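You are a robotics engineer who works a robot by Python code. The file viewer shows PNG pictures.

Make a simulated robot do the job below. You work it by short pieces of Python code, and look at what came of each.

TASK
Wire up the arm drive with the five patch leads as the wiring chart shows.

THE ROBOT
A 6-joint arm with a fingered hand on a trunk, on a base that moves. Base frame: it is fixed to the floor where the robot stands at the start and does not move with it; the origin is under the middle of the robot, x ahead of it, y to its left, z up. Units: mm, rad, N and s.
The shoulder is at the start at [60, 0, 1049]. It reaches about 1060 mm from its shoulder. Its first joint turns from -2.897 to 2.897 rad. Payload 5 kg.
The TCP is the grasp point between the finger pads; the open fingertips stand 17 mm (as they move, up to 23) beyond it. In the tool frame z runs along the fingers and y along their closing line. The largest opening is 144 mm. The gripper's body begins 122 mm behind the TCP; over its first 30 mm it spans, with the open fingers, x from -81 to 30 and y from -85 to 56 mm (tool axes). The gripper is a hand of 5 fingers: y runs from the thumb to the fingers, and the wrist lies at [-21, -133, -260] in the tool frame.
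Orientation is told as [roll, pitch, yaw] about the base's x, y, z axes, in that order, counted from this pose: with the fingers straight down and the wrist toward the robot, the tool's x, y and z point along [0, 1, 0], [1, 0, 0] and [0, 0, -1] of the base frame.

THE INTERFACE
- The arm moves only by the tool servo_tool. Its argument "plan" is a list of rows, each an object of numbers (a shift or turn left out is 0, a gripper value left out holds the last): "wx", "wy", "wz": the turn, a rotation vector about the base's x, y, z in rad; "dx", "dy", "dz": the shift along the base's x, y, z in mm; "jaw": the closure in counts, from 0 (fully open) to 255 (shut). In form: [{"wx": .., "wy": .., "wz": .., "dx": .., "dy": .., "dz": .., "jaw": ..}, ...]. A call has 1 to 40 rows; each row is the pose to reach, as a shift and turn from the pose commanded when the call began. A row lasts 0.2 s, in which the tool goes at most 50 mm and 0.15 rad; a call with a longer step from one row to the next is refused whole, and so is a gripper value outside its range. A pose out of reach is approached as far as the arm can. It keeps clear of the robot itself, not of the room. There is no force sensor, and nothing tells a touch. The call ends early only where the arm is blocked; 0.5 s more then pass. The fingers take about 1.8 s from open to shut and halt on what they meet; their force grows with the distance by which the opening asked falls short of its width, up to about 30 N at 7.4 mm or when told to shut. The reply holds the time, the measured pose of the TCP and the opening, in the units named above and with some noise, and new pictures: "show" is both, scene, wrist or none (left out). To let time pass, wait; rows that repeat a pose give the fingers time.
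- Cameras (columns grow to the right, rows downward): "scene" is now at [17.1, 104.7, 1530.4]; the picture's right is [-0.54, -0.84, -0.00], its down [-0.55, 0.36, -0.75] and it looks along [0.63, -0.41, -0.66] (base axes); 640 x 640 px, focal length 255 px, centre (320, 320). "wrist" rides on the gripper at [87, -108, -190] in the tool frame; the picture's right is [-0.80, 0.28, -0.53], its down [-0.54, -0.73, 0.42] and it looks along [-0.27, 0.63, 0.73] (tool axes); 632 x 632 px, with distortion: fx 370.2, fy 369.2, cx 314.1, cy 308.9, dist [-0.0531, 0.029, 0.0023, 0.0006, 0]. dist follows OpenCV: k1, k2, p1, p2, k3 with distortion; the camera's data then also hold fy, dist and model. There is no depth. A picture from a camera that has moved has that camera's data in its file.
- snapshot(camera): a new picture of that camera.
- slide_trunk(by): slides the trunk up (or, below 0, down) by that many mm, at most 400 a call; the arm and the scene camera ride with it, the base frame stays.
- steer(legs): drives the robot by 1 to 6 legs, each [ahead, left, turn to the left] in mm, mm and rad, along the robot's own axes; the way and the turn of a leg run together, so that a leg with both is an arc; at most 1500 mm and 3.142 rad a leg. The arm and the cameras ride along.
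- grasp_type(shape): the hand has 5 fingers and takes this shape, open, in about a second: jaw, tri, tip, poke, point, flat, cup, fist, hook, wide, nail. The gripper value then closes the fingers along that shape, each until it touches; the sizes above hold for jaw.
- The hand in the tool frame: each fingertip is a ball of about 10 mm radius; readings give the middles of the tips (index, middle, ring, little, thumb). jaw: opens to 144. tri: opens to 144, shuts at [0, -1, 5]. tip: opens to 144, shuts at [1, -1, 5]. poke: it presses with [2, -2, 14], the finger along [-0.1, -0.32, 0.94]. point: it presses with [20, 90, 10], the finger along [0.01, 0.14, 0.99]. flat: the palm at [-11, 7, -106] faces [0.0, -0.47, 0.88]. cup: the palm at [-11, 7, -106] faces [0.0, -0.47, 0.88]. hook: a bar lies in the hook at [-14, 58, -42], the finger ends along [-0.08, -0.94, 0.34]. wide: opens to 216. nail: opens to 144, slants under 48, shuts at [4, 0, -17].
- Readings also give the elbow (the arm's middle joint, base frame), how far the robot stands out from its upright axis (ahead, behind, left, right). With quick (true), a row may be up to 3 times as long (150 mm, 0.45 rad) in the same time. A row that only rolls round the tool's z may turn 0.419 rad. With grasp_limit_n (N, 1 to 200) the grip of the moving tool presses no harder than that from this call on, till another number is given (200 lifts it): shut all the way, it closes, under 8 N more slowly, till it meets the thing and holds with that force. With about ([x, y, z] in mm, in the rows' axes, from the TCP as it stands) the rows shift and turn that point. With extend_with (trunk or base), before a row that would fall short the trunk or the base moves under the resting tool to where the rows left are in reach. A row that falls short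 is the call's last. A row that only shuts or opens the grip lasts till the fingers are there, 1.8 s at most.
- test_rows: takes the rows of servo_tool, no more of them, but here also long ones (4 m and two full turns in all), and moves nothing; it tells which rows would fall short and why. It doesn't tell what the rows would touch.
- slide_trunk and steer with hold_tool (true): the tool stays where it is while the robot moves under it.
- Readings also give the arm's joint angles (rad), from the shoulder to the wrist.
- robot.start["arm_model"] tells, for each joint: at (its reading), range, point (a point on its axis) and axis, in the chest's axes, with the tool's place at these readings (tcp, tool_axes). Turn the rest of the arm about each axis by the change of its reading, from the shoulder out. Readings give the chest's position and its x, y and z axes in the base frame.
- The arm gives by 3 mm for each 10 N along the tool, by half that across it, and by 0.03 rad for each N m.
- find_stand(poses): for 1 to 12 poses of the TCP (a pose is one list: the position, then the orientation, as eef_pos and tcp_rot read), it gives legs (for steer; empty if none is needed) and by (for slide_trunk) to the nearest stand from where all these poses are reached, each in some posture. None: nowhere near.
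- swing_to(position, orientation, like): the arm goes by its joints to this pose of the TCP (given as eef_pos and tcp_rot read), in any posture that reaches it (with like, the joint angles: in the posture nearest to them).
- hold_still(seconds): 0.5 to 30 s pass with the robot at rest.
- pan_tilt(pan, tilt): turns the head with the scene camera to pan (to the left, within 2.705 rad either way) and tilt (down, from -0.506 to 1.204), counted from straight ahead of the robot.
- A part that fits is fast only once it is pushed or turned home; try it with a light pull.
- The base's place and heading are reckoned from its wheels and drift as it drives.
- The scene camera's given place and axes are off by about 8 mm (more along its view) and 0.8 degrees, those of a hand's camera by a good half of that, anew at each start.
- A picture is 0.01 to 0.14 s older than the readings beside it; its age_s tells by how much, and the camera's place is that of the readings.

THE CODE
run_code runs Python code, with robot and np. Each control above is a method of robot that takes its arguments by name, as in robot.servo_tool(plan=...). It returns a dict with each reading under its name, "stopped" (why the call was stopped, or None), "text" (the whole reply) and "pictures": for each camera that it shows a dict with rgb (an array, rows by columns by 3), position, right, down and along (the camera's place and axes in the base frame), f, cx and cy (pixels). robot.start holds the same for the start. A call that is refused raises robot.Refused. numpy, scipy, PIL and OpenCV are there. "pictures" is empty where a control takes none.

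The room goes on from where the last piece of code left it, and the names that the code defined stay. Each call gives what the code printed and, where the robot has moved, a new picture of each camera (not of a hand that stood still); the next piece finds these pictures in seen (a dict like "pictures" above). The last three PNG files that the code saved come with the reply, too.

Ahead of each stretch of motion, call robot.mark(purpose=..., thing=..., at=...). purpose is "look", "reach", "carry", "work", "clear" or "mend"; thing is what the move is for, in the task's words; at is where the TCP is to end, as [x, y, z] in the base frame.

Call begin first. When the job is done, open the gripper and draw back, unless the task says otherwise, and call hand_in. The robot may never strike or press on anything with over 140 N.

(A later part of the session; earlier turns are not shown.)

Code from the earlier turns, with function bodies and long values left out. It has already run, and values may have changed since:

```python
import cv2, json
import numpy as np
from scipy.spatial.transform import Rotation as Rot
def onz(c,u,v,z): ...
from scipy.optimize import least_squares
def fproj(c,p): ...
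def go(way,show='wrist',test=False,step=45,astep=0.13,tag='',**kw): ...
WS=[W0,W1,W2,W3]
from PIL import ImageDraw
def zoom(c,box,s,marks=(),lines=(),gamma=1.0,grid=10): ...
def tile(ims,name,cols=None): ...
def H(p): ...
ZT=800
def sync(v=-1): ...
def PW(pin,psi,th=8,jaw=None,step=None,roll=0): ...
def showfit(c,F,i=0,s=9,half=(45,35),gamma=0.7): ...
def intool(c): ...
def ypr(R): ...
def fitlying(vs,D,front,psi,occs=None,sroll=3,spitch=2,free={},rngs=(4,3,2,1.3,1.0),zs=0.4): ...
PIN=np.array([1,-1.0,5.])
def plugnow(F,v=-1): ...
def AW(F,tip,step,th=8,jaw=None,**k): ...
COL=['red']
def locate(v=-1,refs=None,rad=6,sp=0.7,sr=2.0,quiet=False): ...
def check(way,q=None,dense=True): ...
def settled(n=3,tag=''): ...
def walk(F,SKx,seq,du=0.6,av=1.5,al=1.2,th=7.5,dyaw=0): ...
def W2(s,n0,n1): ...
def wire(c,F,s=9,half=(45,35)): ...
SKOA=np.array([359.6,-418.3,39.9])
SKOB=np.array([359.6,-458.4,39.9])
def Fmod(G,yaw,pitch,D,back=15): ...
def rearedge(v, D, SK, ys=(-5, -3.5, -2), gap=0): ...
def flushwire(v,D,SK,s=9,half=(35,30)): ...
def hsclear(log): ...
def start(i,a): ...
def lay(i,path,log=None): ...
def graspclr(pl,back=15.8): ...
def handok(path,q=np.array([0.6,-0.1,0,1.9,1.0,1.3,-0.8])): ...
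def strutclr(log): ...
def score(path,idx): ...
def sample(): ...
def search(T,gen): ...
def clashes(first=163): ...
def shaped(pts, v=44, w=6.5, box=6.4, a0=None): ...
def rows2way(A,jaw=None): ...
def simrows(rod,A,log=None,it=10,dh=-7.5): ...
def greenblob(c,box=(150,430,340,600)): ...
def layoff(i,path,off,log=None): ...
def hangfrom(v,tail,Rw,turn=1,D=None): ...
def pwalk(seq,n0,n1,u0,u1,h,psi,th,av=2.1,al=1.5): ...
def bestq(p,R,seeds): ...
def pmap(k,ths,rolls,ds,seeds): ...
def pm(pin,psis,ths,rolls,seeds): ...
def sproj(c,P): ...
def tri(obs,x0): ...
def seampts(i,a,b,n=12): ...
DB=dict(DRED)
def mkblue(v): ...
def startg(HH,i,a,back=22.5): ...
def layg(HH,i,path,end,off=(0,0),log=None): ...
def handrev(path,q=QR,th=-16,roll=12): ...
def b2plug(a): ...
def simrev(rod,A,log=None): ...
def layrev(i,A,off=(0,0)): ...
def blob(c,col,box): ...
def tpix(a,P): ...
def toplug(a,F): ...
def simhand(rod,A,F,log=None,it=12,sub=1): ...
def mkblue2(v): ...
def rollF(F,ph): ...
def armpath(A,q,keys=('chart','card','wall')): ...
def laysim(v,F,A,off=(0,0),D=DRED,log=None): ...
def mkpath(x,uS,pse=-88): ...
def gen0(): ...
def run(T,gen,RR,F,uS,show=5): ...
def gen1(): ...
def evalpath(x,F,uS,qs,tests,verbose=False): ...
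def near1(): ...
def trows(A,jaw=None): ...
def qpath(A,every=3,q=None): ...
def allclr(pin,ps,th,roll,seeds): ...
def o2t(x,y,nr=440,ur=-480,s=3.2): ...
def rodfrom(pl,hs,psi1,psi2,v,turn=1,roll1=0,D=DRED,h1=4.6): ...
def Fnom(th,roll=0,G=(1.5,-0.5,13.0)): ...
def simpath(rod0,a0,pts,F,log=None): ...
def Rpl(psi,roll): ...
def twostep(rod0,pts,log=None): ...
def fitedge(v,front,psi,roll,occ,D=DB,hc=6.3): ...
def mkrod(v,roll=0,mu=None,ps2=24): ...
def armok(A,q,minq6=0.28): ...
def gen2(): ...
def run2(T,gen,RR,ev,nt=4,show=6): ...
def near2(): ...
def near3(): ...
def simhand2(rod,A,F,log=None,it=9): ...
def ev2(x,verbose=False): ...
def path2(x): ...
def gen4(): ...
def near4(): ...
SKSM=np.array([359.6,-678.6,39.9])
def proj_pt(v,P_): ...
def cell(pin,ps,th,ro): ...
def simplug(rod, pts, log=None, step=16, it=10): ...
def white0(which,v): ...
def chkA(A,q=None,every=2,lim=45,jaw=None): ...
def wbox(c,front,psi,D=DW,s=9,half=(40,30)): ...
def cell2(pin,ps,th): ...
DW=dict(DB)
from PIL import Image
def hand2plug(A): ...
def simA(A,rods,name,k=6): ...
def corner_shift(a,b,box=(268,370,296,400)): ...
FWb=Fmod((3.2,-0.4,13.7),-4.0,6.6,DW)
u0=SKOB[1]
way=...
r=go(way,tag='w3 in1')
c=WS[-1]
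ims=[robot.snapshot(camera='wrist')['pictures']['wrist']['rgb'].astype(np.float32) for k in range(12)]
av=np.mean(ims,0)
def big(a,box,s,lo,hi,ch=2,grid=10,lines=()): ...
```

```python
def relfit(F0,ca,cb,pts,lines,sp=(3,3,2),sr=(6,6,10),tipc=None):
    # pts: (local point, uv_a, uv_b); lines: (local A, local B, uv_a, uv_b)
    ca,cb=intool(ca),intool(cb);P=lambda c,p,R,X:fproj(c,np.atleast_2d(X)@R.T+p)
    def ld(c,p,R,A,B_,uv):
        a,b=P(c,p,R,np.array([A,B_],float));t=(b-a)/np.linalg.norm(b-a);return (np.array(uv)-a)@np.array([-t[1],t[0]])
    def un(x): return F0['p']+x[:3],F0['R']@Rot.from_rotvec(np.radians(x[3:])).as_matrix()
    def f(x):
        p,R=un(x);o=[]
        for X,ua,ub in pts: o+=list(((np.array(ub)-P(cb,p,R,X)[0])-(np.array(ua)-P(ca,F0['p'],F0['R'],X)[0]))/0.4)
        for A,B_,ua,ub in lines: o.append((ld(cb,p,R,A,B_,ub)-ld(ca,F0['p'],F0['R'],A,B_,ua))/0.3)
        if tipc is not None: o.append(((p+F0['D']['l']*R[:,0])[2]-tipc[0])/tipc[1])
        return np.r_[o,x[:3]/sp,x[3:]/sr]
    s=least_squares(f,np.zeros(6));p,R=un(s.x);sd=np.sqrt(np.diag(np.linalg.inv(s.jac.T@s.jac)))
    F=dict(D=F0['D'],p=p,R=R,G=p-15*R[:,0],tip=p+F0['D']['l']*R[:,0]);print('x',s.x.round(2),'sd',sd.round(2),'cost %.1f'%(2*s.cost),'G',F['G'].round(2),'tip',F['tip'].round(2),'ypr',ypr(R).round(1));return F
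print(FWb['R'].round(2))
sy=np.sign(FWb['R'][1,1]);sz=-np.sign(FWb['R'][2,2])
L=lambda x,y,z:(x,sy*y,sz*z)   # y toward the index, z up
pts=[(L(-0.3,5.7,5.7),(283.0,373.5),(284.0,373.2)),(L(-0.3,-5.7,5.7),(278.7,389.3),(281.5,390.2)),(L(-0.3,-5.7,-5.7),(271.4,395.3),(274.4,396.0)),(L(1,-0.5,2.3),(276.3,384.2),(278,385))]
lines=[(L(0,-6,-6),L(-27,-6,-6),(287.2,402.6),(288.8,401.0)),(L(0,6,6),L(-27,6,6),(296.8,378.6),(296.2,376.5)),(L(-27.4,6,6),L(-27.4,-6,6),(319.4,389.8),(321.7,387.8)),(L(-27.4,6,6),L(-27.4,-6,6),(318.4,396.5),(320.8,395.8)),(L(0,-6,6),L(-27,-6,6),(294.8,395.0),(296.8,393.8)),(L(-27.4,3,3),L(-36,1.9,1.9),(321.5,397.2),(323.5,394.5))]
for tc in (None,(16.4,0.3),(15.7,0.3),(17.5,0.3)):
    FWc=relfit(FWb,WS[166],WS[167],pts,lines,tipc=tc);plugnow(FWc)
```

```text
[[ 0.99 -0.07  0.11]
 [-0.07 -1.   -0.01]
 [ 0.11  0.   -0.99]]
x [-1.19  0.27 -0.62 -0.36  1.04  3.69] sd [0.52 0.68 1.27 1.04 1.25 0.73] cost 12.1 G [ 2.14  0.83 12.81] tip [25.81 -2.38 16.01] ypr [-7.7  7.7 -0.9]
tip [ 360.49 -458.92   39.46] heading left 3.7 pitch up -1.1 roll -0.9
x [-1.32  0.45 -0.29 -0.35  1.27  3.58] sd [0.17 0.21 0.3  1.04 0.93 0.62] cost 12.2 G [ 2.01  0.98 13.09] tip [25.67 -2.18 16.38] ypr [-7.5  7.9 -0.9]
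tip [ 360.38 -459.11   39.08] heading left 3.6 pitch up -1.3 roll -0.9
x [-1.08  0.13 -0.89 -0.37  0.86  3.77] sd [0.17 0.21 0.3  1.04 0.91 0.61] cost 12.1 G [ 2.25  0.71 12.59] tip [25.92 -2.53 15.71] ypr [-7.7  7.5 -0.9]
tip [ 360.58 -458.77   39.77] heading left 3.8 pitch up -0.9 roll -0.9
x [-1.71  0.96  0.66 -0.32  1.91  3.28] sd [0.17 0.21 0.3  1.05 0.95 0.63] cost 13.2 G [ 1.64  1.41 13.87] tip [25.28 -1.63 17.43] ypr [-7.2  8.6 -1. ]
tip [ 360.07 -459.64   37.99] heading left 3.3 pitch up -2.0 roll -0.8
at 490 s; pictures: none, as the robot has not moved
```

```python
way=walk(FWb,SKOB+[0,0,0.3],W2('ULDL',364,366.5),du=1.8,av=1.5,al=1.2,th=6.8)
r=go(way,tag='w3 in2');settled(n=8);locate(refs=[167,166,141],sp=1.0,sr=2.5);print(r['fingertips'])
c=WS[-1];plugnow(FWb);big(c['rgb'],(262,365,335,410),15,20,130).save('a.png');print(rearedge(-1,DW,SKOB,ys=(-3,-1.5,0)))
```

```text
t 491.9 T [ 333.6 -456.6   52.8] err [-3.8  0.8 -0.5] [-2.  2. -3.] w 9.3 q [-0.222, 0.564, 0.0, 2.107, -1.208, 0.983, 2.426]
W 168
settled after 1 d 0.0051
locate 168 specks 9 obs 170 med 0.45 dp [-0.065 -0.827  0.542  0.116 -2.354  1.25 ] sd [0.042 0.053 0.125 0.442 0.604 0.269]
pin [ 336.02 -456.02   47.98] psi -94.19 th 6.86 roll 0.14
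[[2.4, 11.8, 4.5], [-11.6, -3.3, -82.8], [-35.9, -6.3, -93.4], [-52.5, -6.6, -100.2], [0.2, -14.6, 4.2]]
tip [ 363.35 -456.94   39.78] heading left -0.2 pitch up 0.2 roll -0.6
[ 2.85 -0.3  -1.4 ]
at 492 s; pictures: scene, wrist, a.png
```

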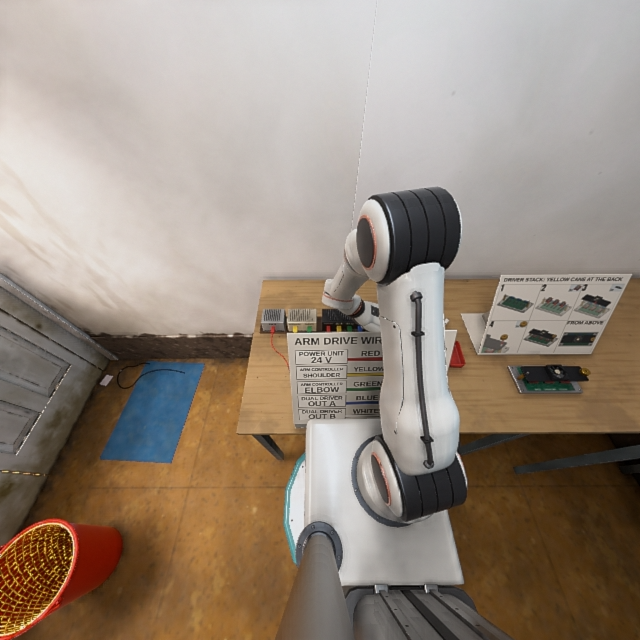

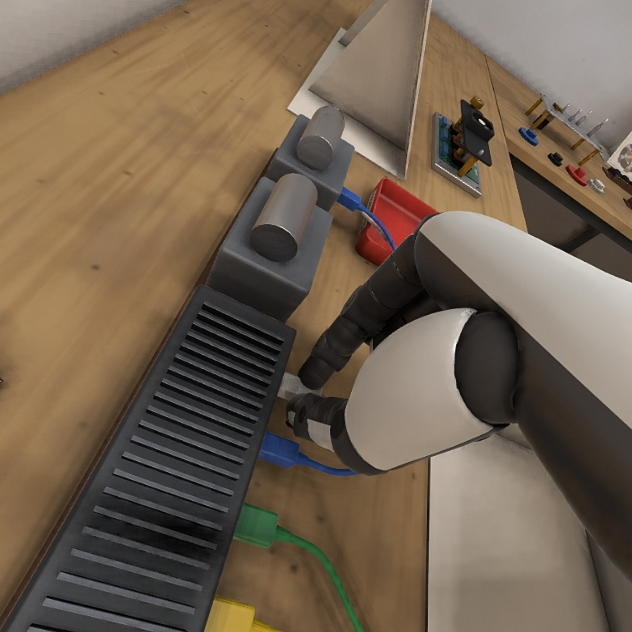

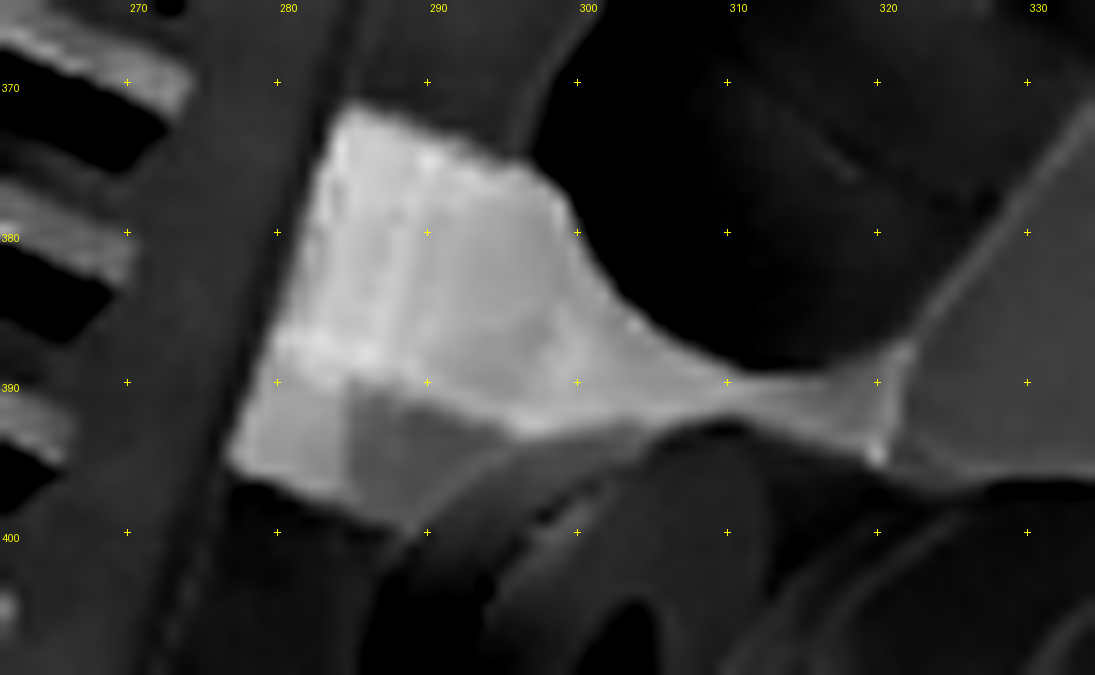

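```python
X=lambda a,b:(262+a/15-0.5,365+b/15-0.5)
pts2=[(L(-0.3,5.7,5.7),(283.0,373.5),X(345,103))]
lines2=[(L(0,-6,-6),L(-27,-6,-6),(287.2,402.6),X(405,533)),(L(0,-6,-6),L(-27,-6,-6),(272.5,396.0),X(238,470)),(L(0,6,6),L(-27,6,6),(296.8,378.6),X(520,163)),(L(-27.4,6,6),L(-27.4,-6,6),(319.4,389.8),X(912,348)),(L(-27.4,6,6),L(-27.4,-6,6),(318.4,396.5),X(888,455)),(L(0,-6,6),L(-27,-6,6),(294.8,395.0),X(530,430)),(L(0,-6,6),L(-27,-6,6),X(330,410),X(350,380)),(L(-27.4,3,3),L(-36,1.9,1.9),(321.5,397.2),X(935,450))]
for tc in (None,(16.3,0.3)):
    FWc=relfit(FWb,WS[166],WS[168],pts2,lines2,tipc=tc);plugnow(FWc)
```

```text
x [-0.29  0.99 -1.43 -0.67  4.87 -1.06] sd [0.65 0.77 1.46 0.95 2.61 1.42] cost 4.5 G [ 3.09  0.29 11.01] tip [26.68 -0.9  15.8 ] ypr [-2.8 11.5 -1.4]
tip [ 362.72 -458.1    40.32] heading left -1.4 pitch up -4.6 roll -1.3
x [-0.46  1.2  -1.03 -0.63  5.4  -1.31] sd [0.27 0.24 0.38 0.94 1.92 1.16] cost 4.6 G [ 2.95  0.43 11.28] tip [26.5  -0.65 16.29] ypr [-2.6 12.  -1.4]
tip [ 362.58 -458.34   39.82] heading left -1.6 pitch up -5.1 roll -1.3
at 492 s; pictures: none, as the robot has not moved
```

```python
way=walk(FWb,SKOB+[0,0,-0.7],W2('DLURDLU',367,375),du=1.5,av=1.8,al=1.4,th=6.8)
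r=go(way,tag='w3 in3',grasp_limit_n=18);settled(n=8);locate(refs=[168,167,142],sp=1.0,sr=2.5);print(r['fingertips'])
c=WS[-1];plugnow(FWb);big(c['rgb'],(272,365,345,410),15,20,130).save('a.png');print(rearedge(-1,DW,SKOB,ys=(-3,-1.5,0)));flushwire(-1,DW,SKOB).save('b.png')
```

```text
t 495.2 T [ 340.5 -458.4   51.8] err [-5.7 -0.4 -0.5] [-1.  5. -3.] w 8.1 q [-0.216, 0.576, 0.0, 2.086, -1.206, 0.986, 2.412]
W 169
settled after 1 d 0.0044
locate 169 specks 9 obs 195 med 0.75 dp [ 0.382  0.529  0.054  0.744 -3.519  0.269] sd [0.047 0.051 0.129 0.451 0.669 0.291]
pin [ 341.89 -456.69   46.8 ] psi -94.10 th 6.78 roll 0.12
[[2.3, 11.1, 5.6], [-11.6, -3.3, -82.8], [-35.9, -6.3, -93.4], [-52.5, -6.6, -100.2], [1.2, -12.5, 4.1]]
tip [ 369.21 -457.56   38.57] heading left -0.1 pitch up 0.2 roll -0.6
[ 1.05  1.45 -1.15]
at 495 s; pictures: scene, wrist, a.png, b.png
```

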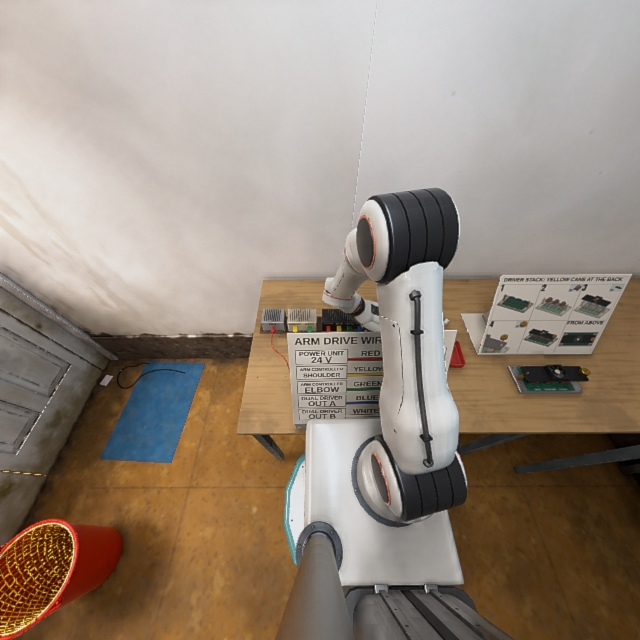

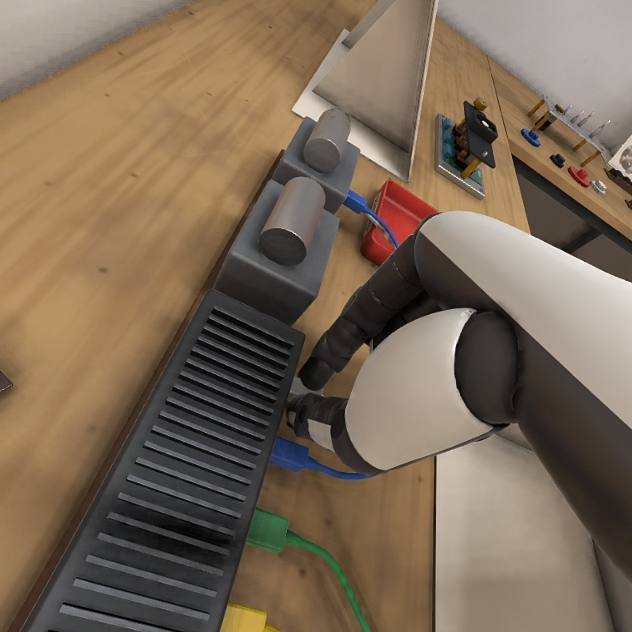

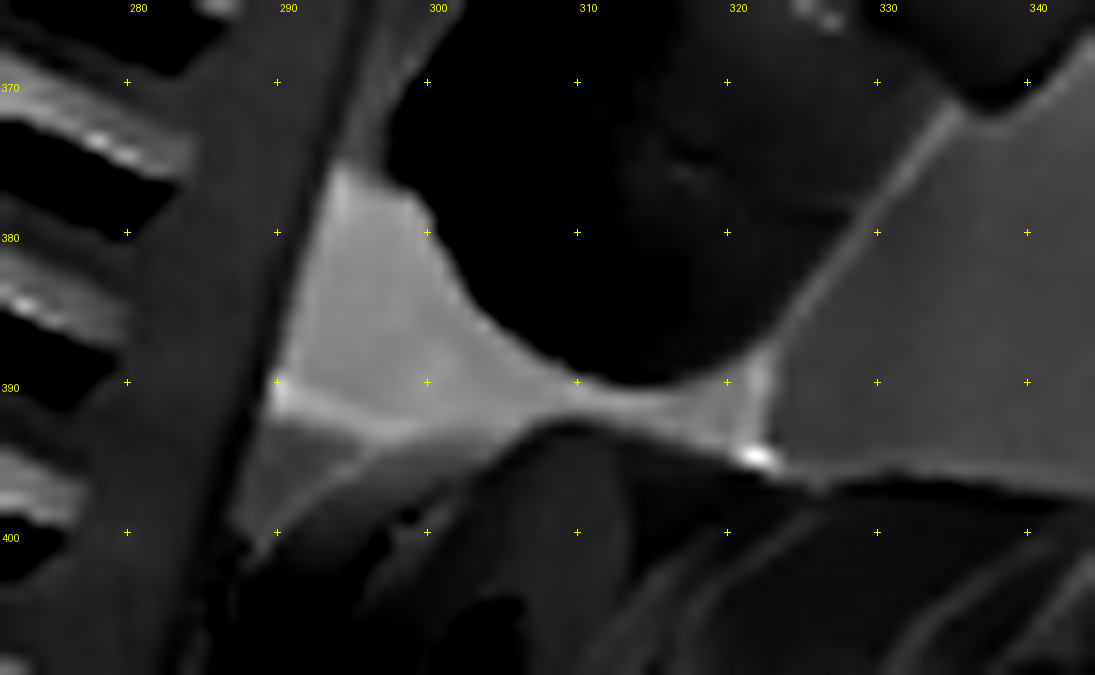

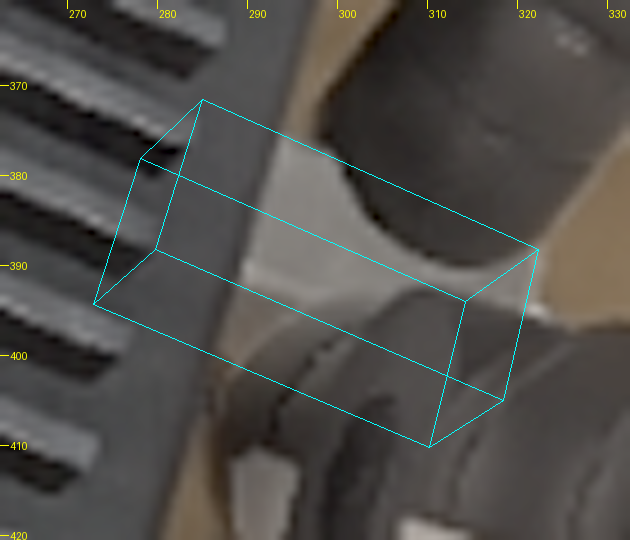

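```python
COL[0]='blue';print('blue now',rearedge(-1,DB,SKOA),rearedge(-2,DB,SKOA),rearedge(166,DB,SKOA),'earlier',[rearedge(v,DB,SKOA).round(1).tolist() for v in(141,142,143,144)],[rearedge(v,DB,SKSM).round(1).tolist() for v in(149,150,151)]);COL[0]='white'
print('white',rearedge(-1,DW,SKOB,ys=(-5,-4,-3,-2)))
c=WS[-1]
for uv in [(323.4,388.5),(323.0,391),(322.5,393.5)]: print(H(onz(c,*uv,ZT+39.9+5.6)).round(2))
print(359.6-27.4)
tile([flushwire(142,DB,SKOA),flushwire(149,DB,SKSM),flushwire(169,DW,SKOB),flushwire(169,DB,SKOA)],'a.png',cols=2)
```

```text
blue now [0.35 0.45 0.45] [0.45 0.55 0.55] [0.45 0.5  0.45] earlier [[4.0, 4.0, 3.1], [0.2, 0.4, 0.2], [0.9, 1.0, 1.0], [0.6, 0.8, 0.7]] [[-0.0, -0.0, -0.0], [0.0, 0.1, 0.2], [0.1, 0.4, 0.4]]
white [0.9  0.9  1.05 1.9 ]
[ 331.29 -464.78   45.5 ]
[ 331.17 -462.99   45.5 ]
[ 331.12 -461.18   45.5 ]
332.20000000000005
at 495 s; pictures: a.png
```

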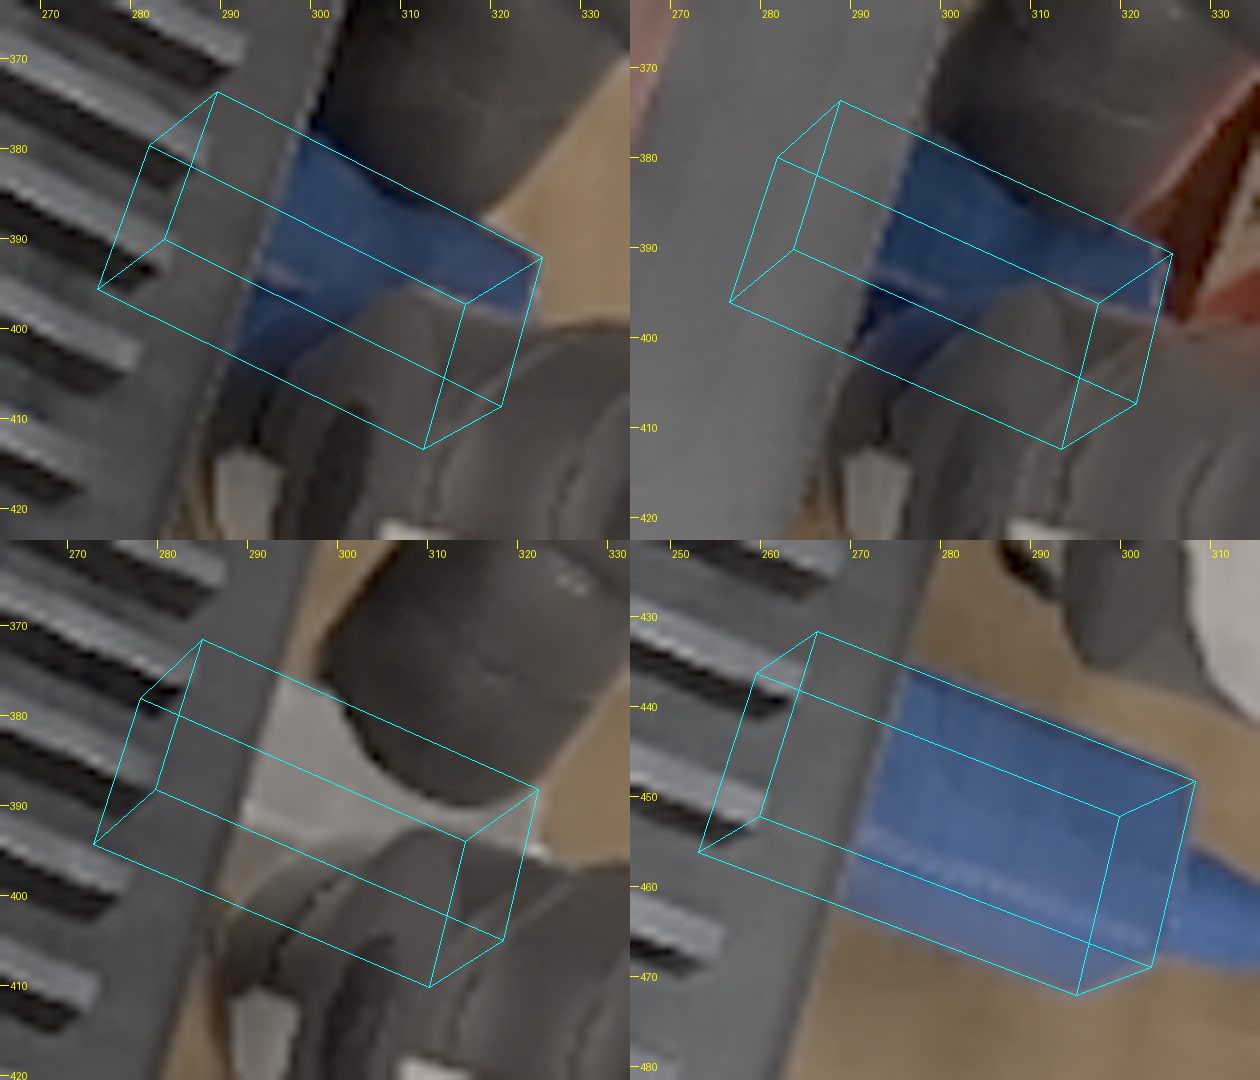

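```python
way=walk(FWb,SKOB+[0,0,-0.7],W2('RDLU',375.5,377.5),du=1.2,av=1.6,al=1.4,th=6.8)
r=go(way,tag='w3 in4',grasp_limit_n=18);settled(n=8);locate(refs=[169,168,142],sp=1.0,sr=2.5);print(r['fingertips'])
c=WS[-1];plugnow(FWb);big(c['rgb'],(272,365,345,410),15,20,130).save('a.png');print(rearedge(-1,DW,SKOB,ys=(-5,-4,-3)));flushwire(-1,DW,SKOB).save('b.png')
COL[0]='blue';print('blue',rearedge(-1,DB,SKOA));COL[0]='white'
```

```text
t 497.1 T [ 341.1 -458.7   53.7] err [-7.5 -0.   1.4] [-0.  6. -3.] w 7.0 q [-0.215, 0.578, 0.0, 2.08, -1.203, 0.988, 2.403]
W 170
settled after 1 d 0.0065
locate 170 specks 9 obs 193 med 0.57 dp [-0.686  0.404 -0.934  0.526 -3.06   0.459] sd [0.043 0.048 0.127 0.424 0.656 0.289]
pin [ 343.42 -457.09   47.24] psi -94.12 th 6.70 roll 0.13
[[2.3, 11.1, 5.6], [-11.6, -3.3, -82.8], [-35.9, -6.3, -93.4], [-52.5, -6.6, -100.2], [-0.5, -14.3, 3.7]]
tip [ 370.73 -457.98   38.97] heading left -0.1 pitch up 0.1 roll -0.6
[0.75 0.7  0.8 ]
blue [0.4 0.4 0.2]
at 497 s; pictures: scene, wrist, a.png, b.png
```

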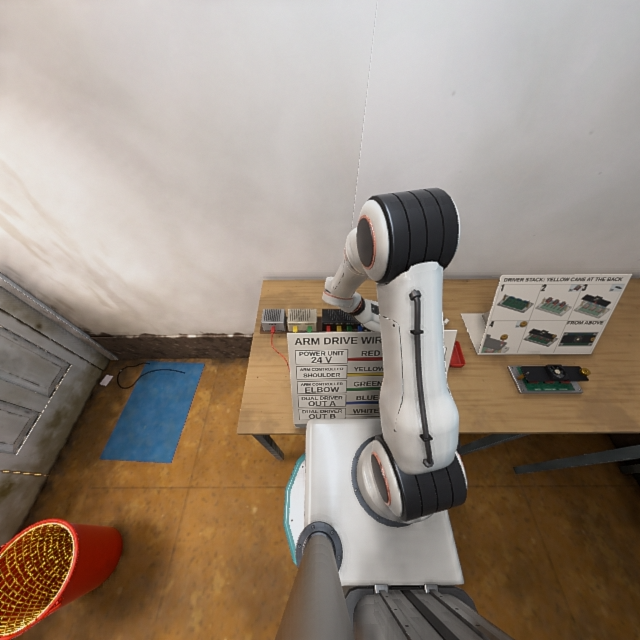

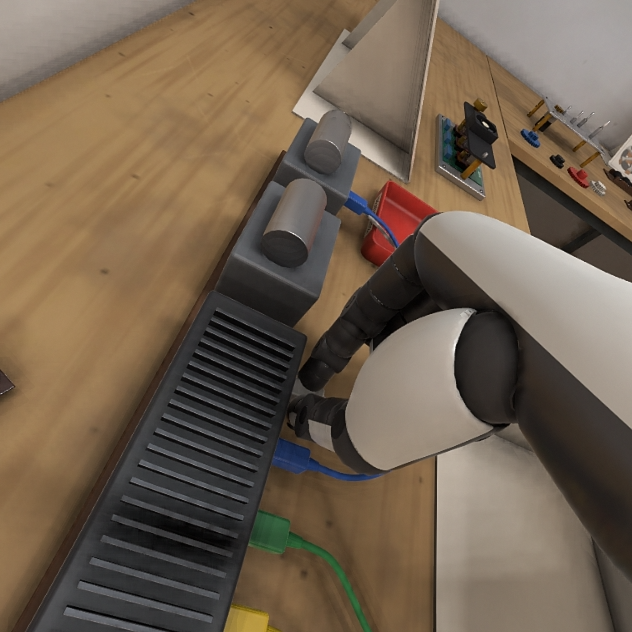

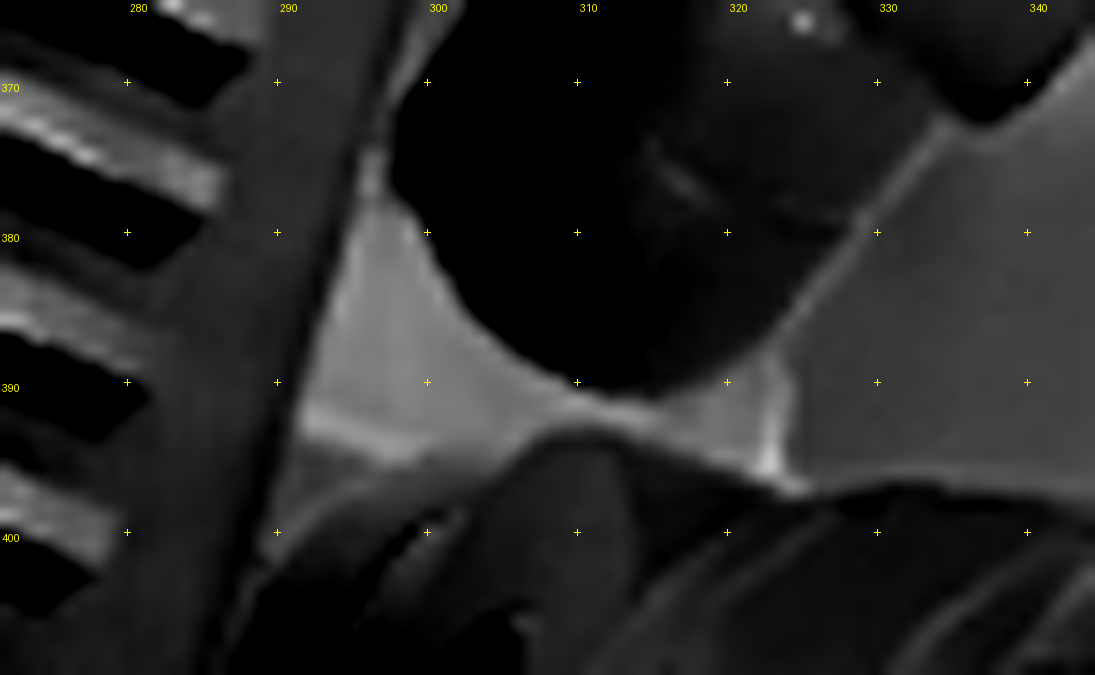

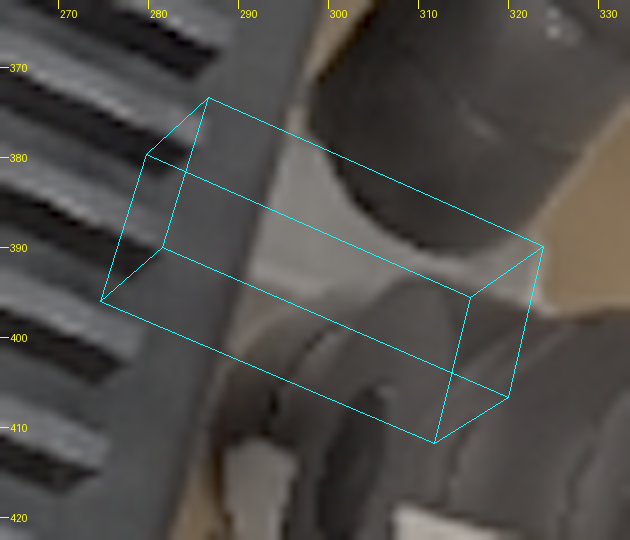

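```python
way=[AW(FWb,(371,SKOB[1]+0.6,39.3),50,th=6.8),AW(FWb,(366,SKOB[1]+0.6,39.3),50,th=6.8),AW(FWb,(364.5,SKOB[1]+0.6,39.3),50,th=6.8),AW(FWb,(364.5,SKOB[1]+0.6,39.3),50,th=6.8)]
robot.mark(purpose='work',thing='first white plug: light pull check',at=[float(x) for x in way[-1][0]])
r=go(way,tag='w3 pull');settled(n=8);locate(refs=[170,169,168],sp=1.0,sr=2.5);print(r['fingertips'])
c=WS[-1];plugnow(FWb);big(c['rgb'],(272,365,345,410),15,20,130).save('a.png');print(rearedge(-1,DW,SKOB,ys=(-5,-4,-3)));flushwire(-1,DW,SKOB).save('b.png')
COL[0]='blue';print('blue',rearedge(-1,DB,SKOA));COL[0]='white'
```

```text
t 498.1 T [ 336.4 -457.2   51.6] err [ 1.   0.5 -0.8] [-1. -4.  7.] w 6.7 q [-0.218, 0.564, 0.0, 2.11, -1.218, 0.969, 2.436]
W 171
settled after 1 d 0.0037
locate 171 specks 9 obs 258 med 0.51 dp [-0.05   0.83   0.266  0.776 -2.459 -0.744] sd [0.031 0.038 0.102 0.353 0.517 0.234]
pin [ 339.17 -456.3    46.94] psi -93.69 th 7.17 roll -0.01
[[1.6, 10.4, 5.4], [-11.6, -3.3, -82.8], [-35.9, -6.3, -93.4], [-52.5, -6.6, -100.2], [2.6, -13.8, 4.3]]
tip [ 366.56 -456.96   38.89] heading left 0.3 pitch up 0.6 roll -0.5
[3.35 2.7  1.6 ]
blue [0.5  0.6  0.65]
at 498 s; pictures: scene, wrist, a.png, b.png
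```

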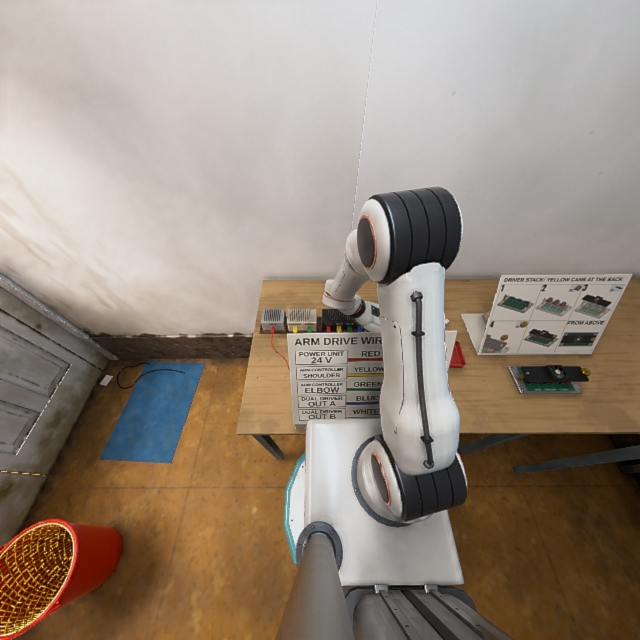

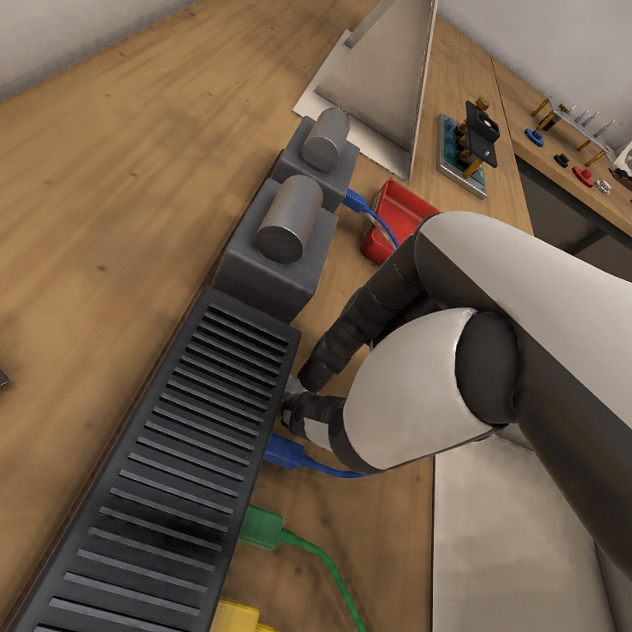

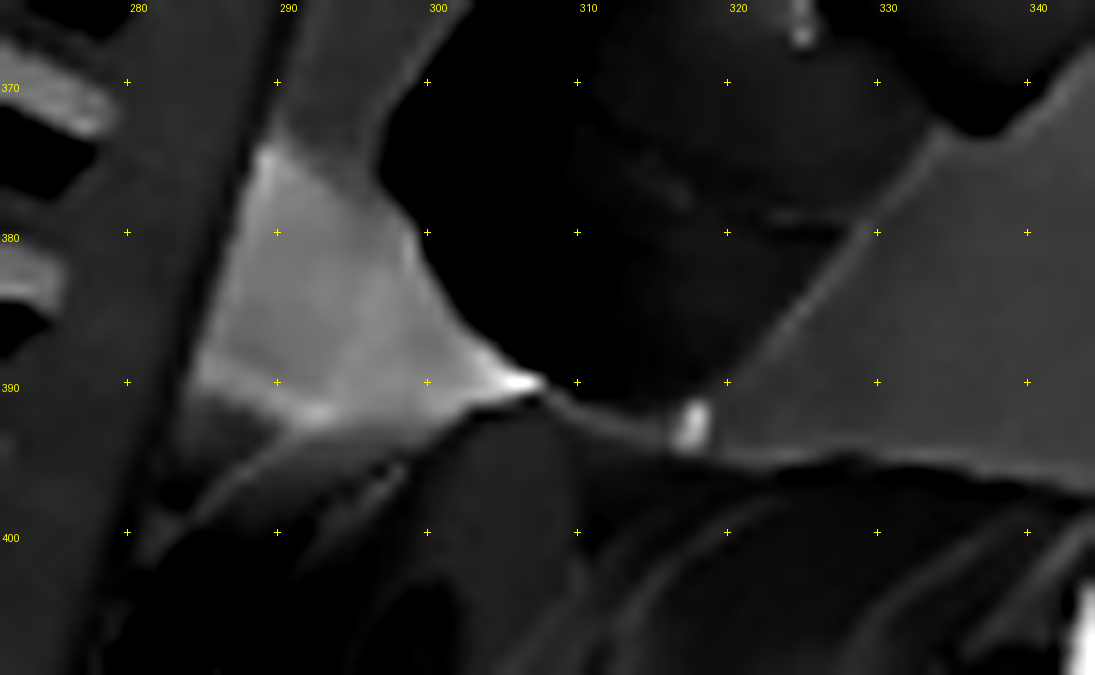

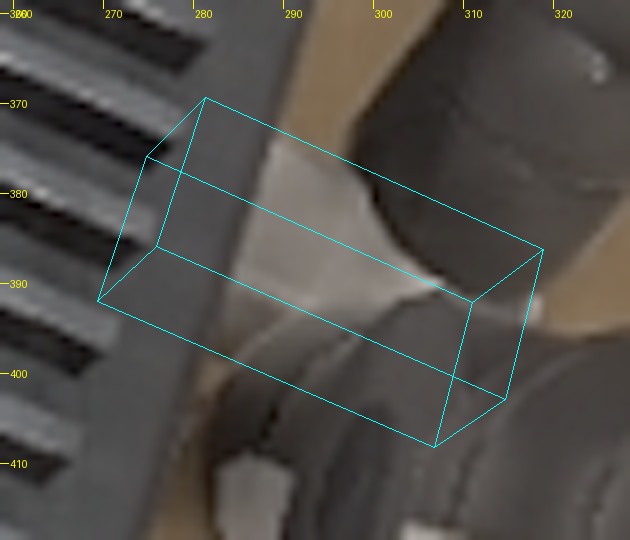

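```python
ims=[robot.snapshot(camera='scene')['pictures']['scene'] for k in range(6)];s=ims[0];s['rgb']=np.mean([m['rgb'] for m in ims],0).astype(np.uint8)
zoom(s,(425,295,475,345),16,grid=10).save('a.png')
print(H(s['position']),H(onz(s,447.5,319.5,ZT+5)),H(onz(s,446,315.5,ZT+5)))
c=WS[170];zoom(c,(320,150,420,260),8,grid=10).save('b.png')
for uv,h in(((366,212),28),((380,225),32),((392,243),32)): print(H(onz(c,*uv,ZT+h)).round())
for ps in(-90,-105,-120):
    print(ps);chkA(np.array([[400,-720,135,ps,8,0],[420,-750,110,ps,8,0]]),q=np.array([0.5,0.4,0,2.0,-1.2,0.5,1.8]),every=1)
```

```text
[-179.659 -260.314  840.8  ] [ 421.559 -774.586    5.   ] [ 441.667 -774.269    5.   ]
[ 323. -690.   28.]
[ 306. -677.   32.]
[ 289. -660.   32.]
-90
0 [ 400 -720  135  -90    8    0] [ 0.35  0.5   1.91 -1.25  0.76  1.91] e0 {'units': '21(0)'}
1 [ 420 -750  110  -90    8    0] [ 0.39  0.61  1.8  -1.25  0.73  1.9 ] e0 {'units': '1(0)', 'card': '41(8)'}
-105
0 [ 400 -720  135 -105    8    0] [ 0.31  0.56  1.8  -1.18  1.    1.96] e0 {'units': '21(0)'}
1 [ 420 -750  110 -105    8    0] [ 0.35  0.67  1.69 -1.18  0.97  1.94] e0 {'units': '5(0)'}
-120
0 [ 400 -720  135 -120    8    0] [ 0.29  0.64  1.66 -1.12  1.23  2.  ] e0 {'units': '21(0)'}
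1 [ 420 -750  110 -120    8    0] [ 0.32  0.75  1.54 -1.13  1.21  1.97] e0 {'units': '9(0)'}
at 498 s; pictures: a.png, b.png
```

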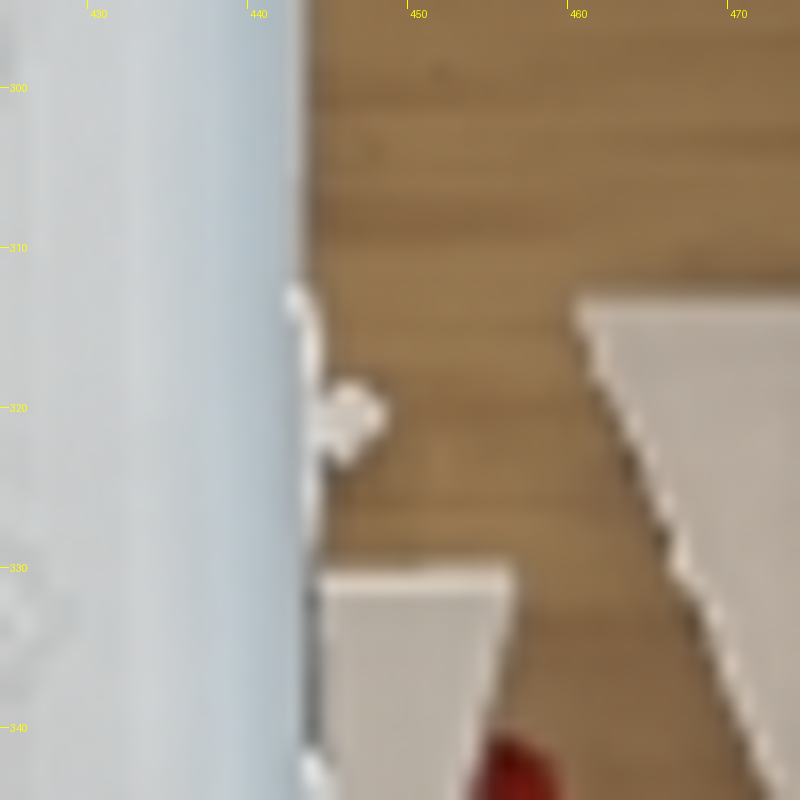

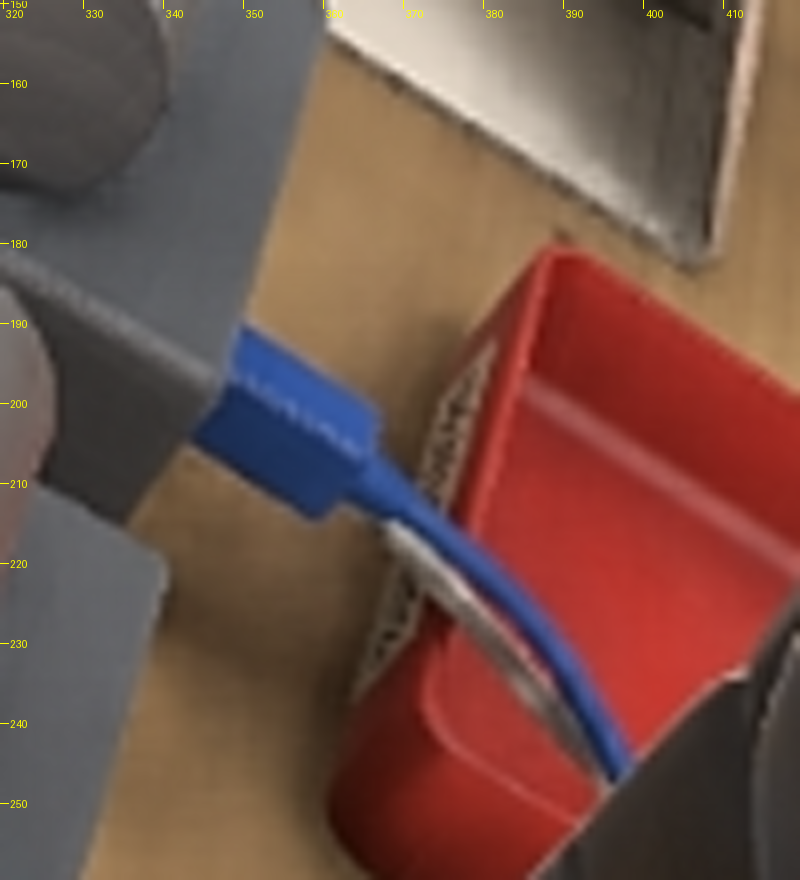

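```python
a=H(AW(FWb,(369,SKOB[1]+0.3,39.3),50,th=6.8)[0]+AW(FWb,(369,SKOB[1]+0.3,39.3),50,th=6.8)[1]@PIN);print(a)
w0=[PW(a,-94,6.8,255),PW(a+[-0.3,-2.5,0],-94,6.8,211),PW(a+[-1.5,-3,14],-94,6.8,211)]
pL=[(336,-466,90,-94,7,0),(345,-560,132,-96,7,0),(385,-675,142,-102,7,0),(400,-722,138,-105,7,0)]
A=shaped(pL,v=42,w=6,box=1.3,a0=[*(a+[-1.5,-3,14]),-94,6.8,0]);chkA(A,every=1,lim=35)
way=w0+rows2way(A,jaw=206)
robot.mark(purpose='clear',thing='white plug in DUAL DRIVER OUT B',at=[float(x) for x in w0[-1][0]])
r=go(w0,show='none',tag='w3 open')
robot.mark(purpose='reach',thing='second white plug',at=[float(x) for x in way[-1][0]])
r=go(rows2way(A,jaw=206),astep=0.15,tag='w4 look',show='both');settled();locate(refs=[151,147,117,118,166],sp=1.5,sr=3)
```

```text
[ 341.674 -457.305   47.524]
0 [ 338 -463   77  -94    7    0] [-0.2   0.49  2.13 -1.19  1.    2.36] e0 {'units': '12(0)'}
1 [ 337 -481  103  -94    7    0] [-0.16  0.42  2.15 -1.19  1.02  2.28] e0 {'units': '31(0)'}
2 [ 340 -518  121  -95    7    0] [-0.08  0.38  2.15 -1.19  1.02  2.21] e0 {'units': '30(3)'}
3 [ 345 -559  132  -96    7    0] [ 0.02  0.37  2.13 -1.2   1.    2.15] e0 {'units': '29(0)'}
4 [ 355 -597  137  -98    7    0] [ 0.1   0.39  2.08 -1.2   0.99  2.1 ] e0 {'units': '28(0)'}
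5 [ 369 -634  140 -100    7    0] [ 0.17  0.43  2.   -1.19  0.99  2.04] e0 {'units': '27(3)'}
6 [ 384 -671  142 -102    7    0] [ 0.23  0.48  1.91 -1.18  1.    1.98] e0 {'units': '27(3)'}
7 [ 395 -707  140 -104    7    0] [ 0.29  0.54  1.82 -1.17  1.01  1.93] e0 {'units': '25(3)'}
8 [ 400 -722  138 -105    7    0] [ 0.31  0.57  1.78 -1.16  1.02  1.91] e0 {'units': '24(0)'}
t 499.1 T [ 336.8 -461.    66.4] err [-1.7  0.5  0. ] [-2. -1.  1.] w 16.4 q [-0.209, 0.529, 0.0, 2.112, -1.203, 0.991, 2.391]
t 501.4 T [ 397.4 -724.   143. ] err [-1.  -1.3  0.2] [ 1.  3. -0.] w 28.4 q [0.307, 0.567, 0.0, 1.77, -1.161, 1.026, 1.906]
W 172
settled after 1 d 0.0028
locate 172 specks 3 obs 37 med 0.47 dp [ 0.724 -0.033 -0.923  1.877  0.393 -2.02 ] sd [0.709 0.787 1.047 1.768 2.516 1.522]
pin [ 400.17 -724.01  137.05] psi -105.24 th 6.81 roll -0.01
at 501 s; pictures: scene, wrist
```

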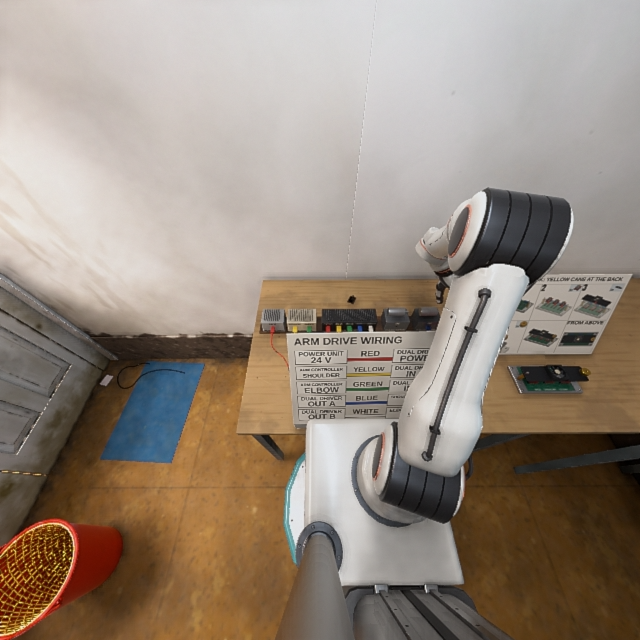

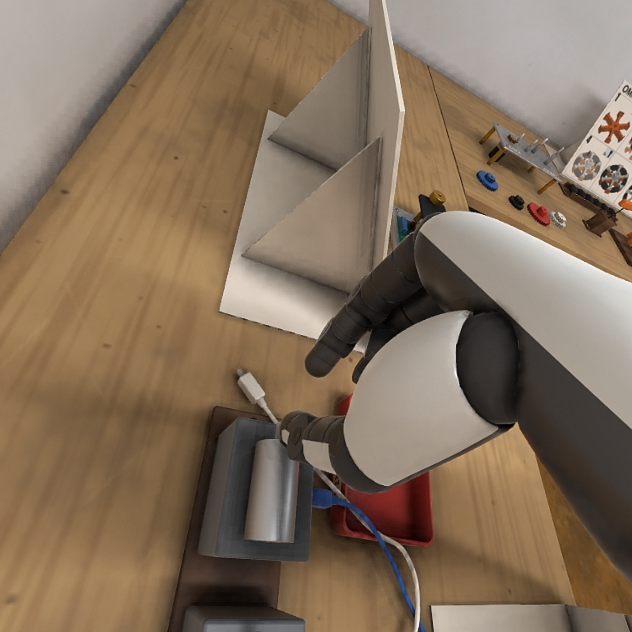

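```python
c=settled(n=8);zoom(c,(200,350,450,632),3.6,grid=20).save('a.png')
a=H(onz(c,244,378,ZT+5));b=H(onz(c,259,399,ZT+5));print(a,b)
ps=np.degrees(np.arctan2(a[1]-b[1],a[0]-b[0]))-90;print(ps)
FV=fitlying([len(WS)-1],DW,a,ps,sroll=5,spitch=5)
wire(c,FV,s=14,half=(32,32)).save('b.png')
zoom(c,(300,470,430,632),6,grid=20).save('c.png')
```

```text
settled after 1 d 0.0054
[ 410.469 -780.459    5.   ] [ 392.519 -762.737    5.   ]
-134.634335127619
front [ 412.07 -782.46    4.24] psi -131.3 pitch up 6.0 roll -1.1 cost 12/70 {}
at 501 s; pictures: a.png, b.png, c.png
```

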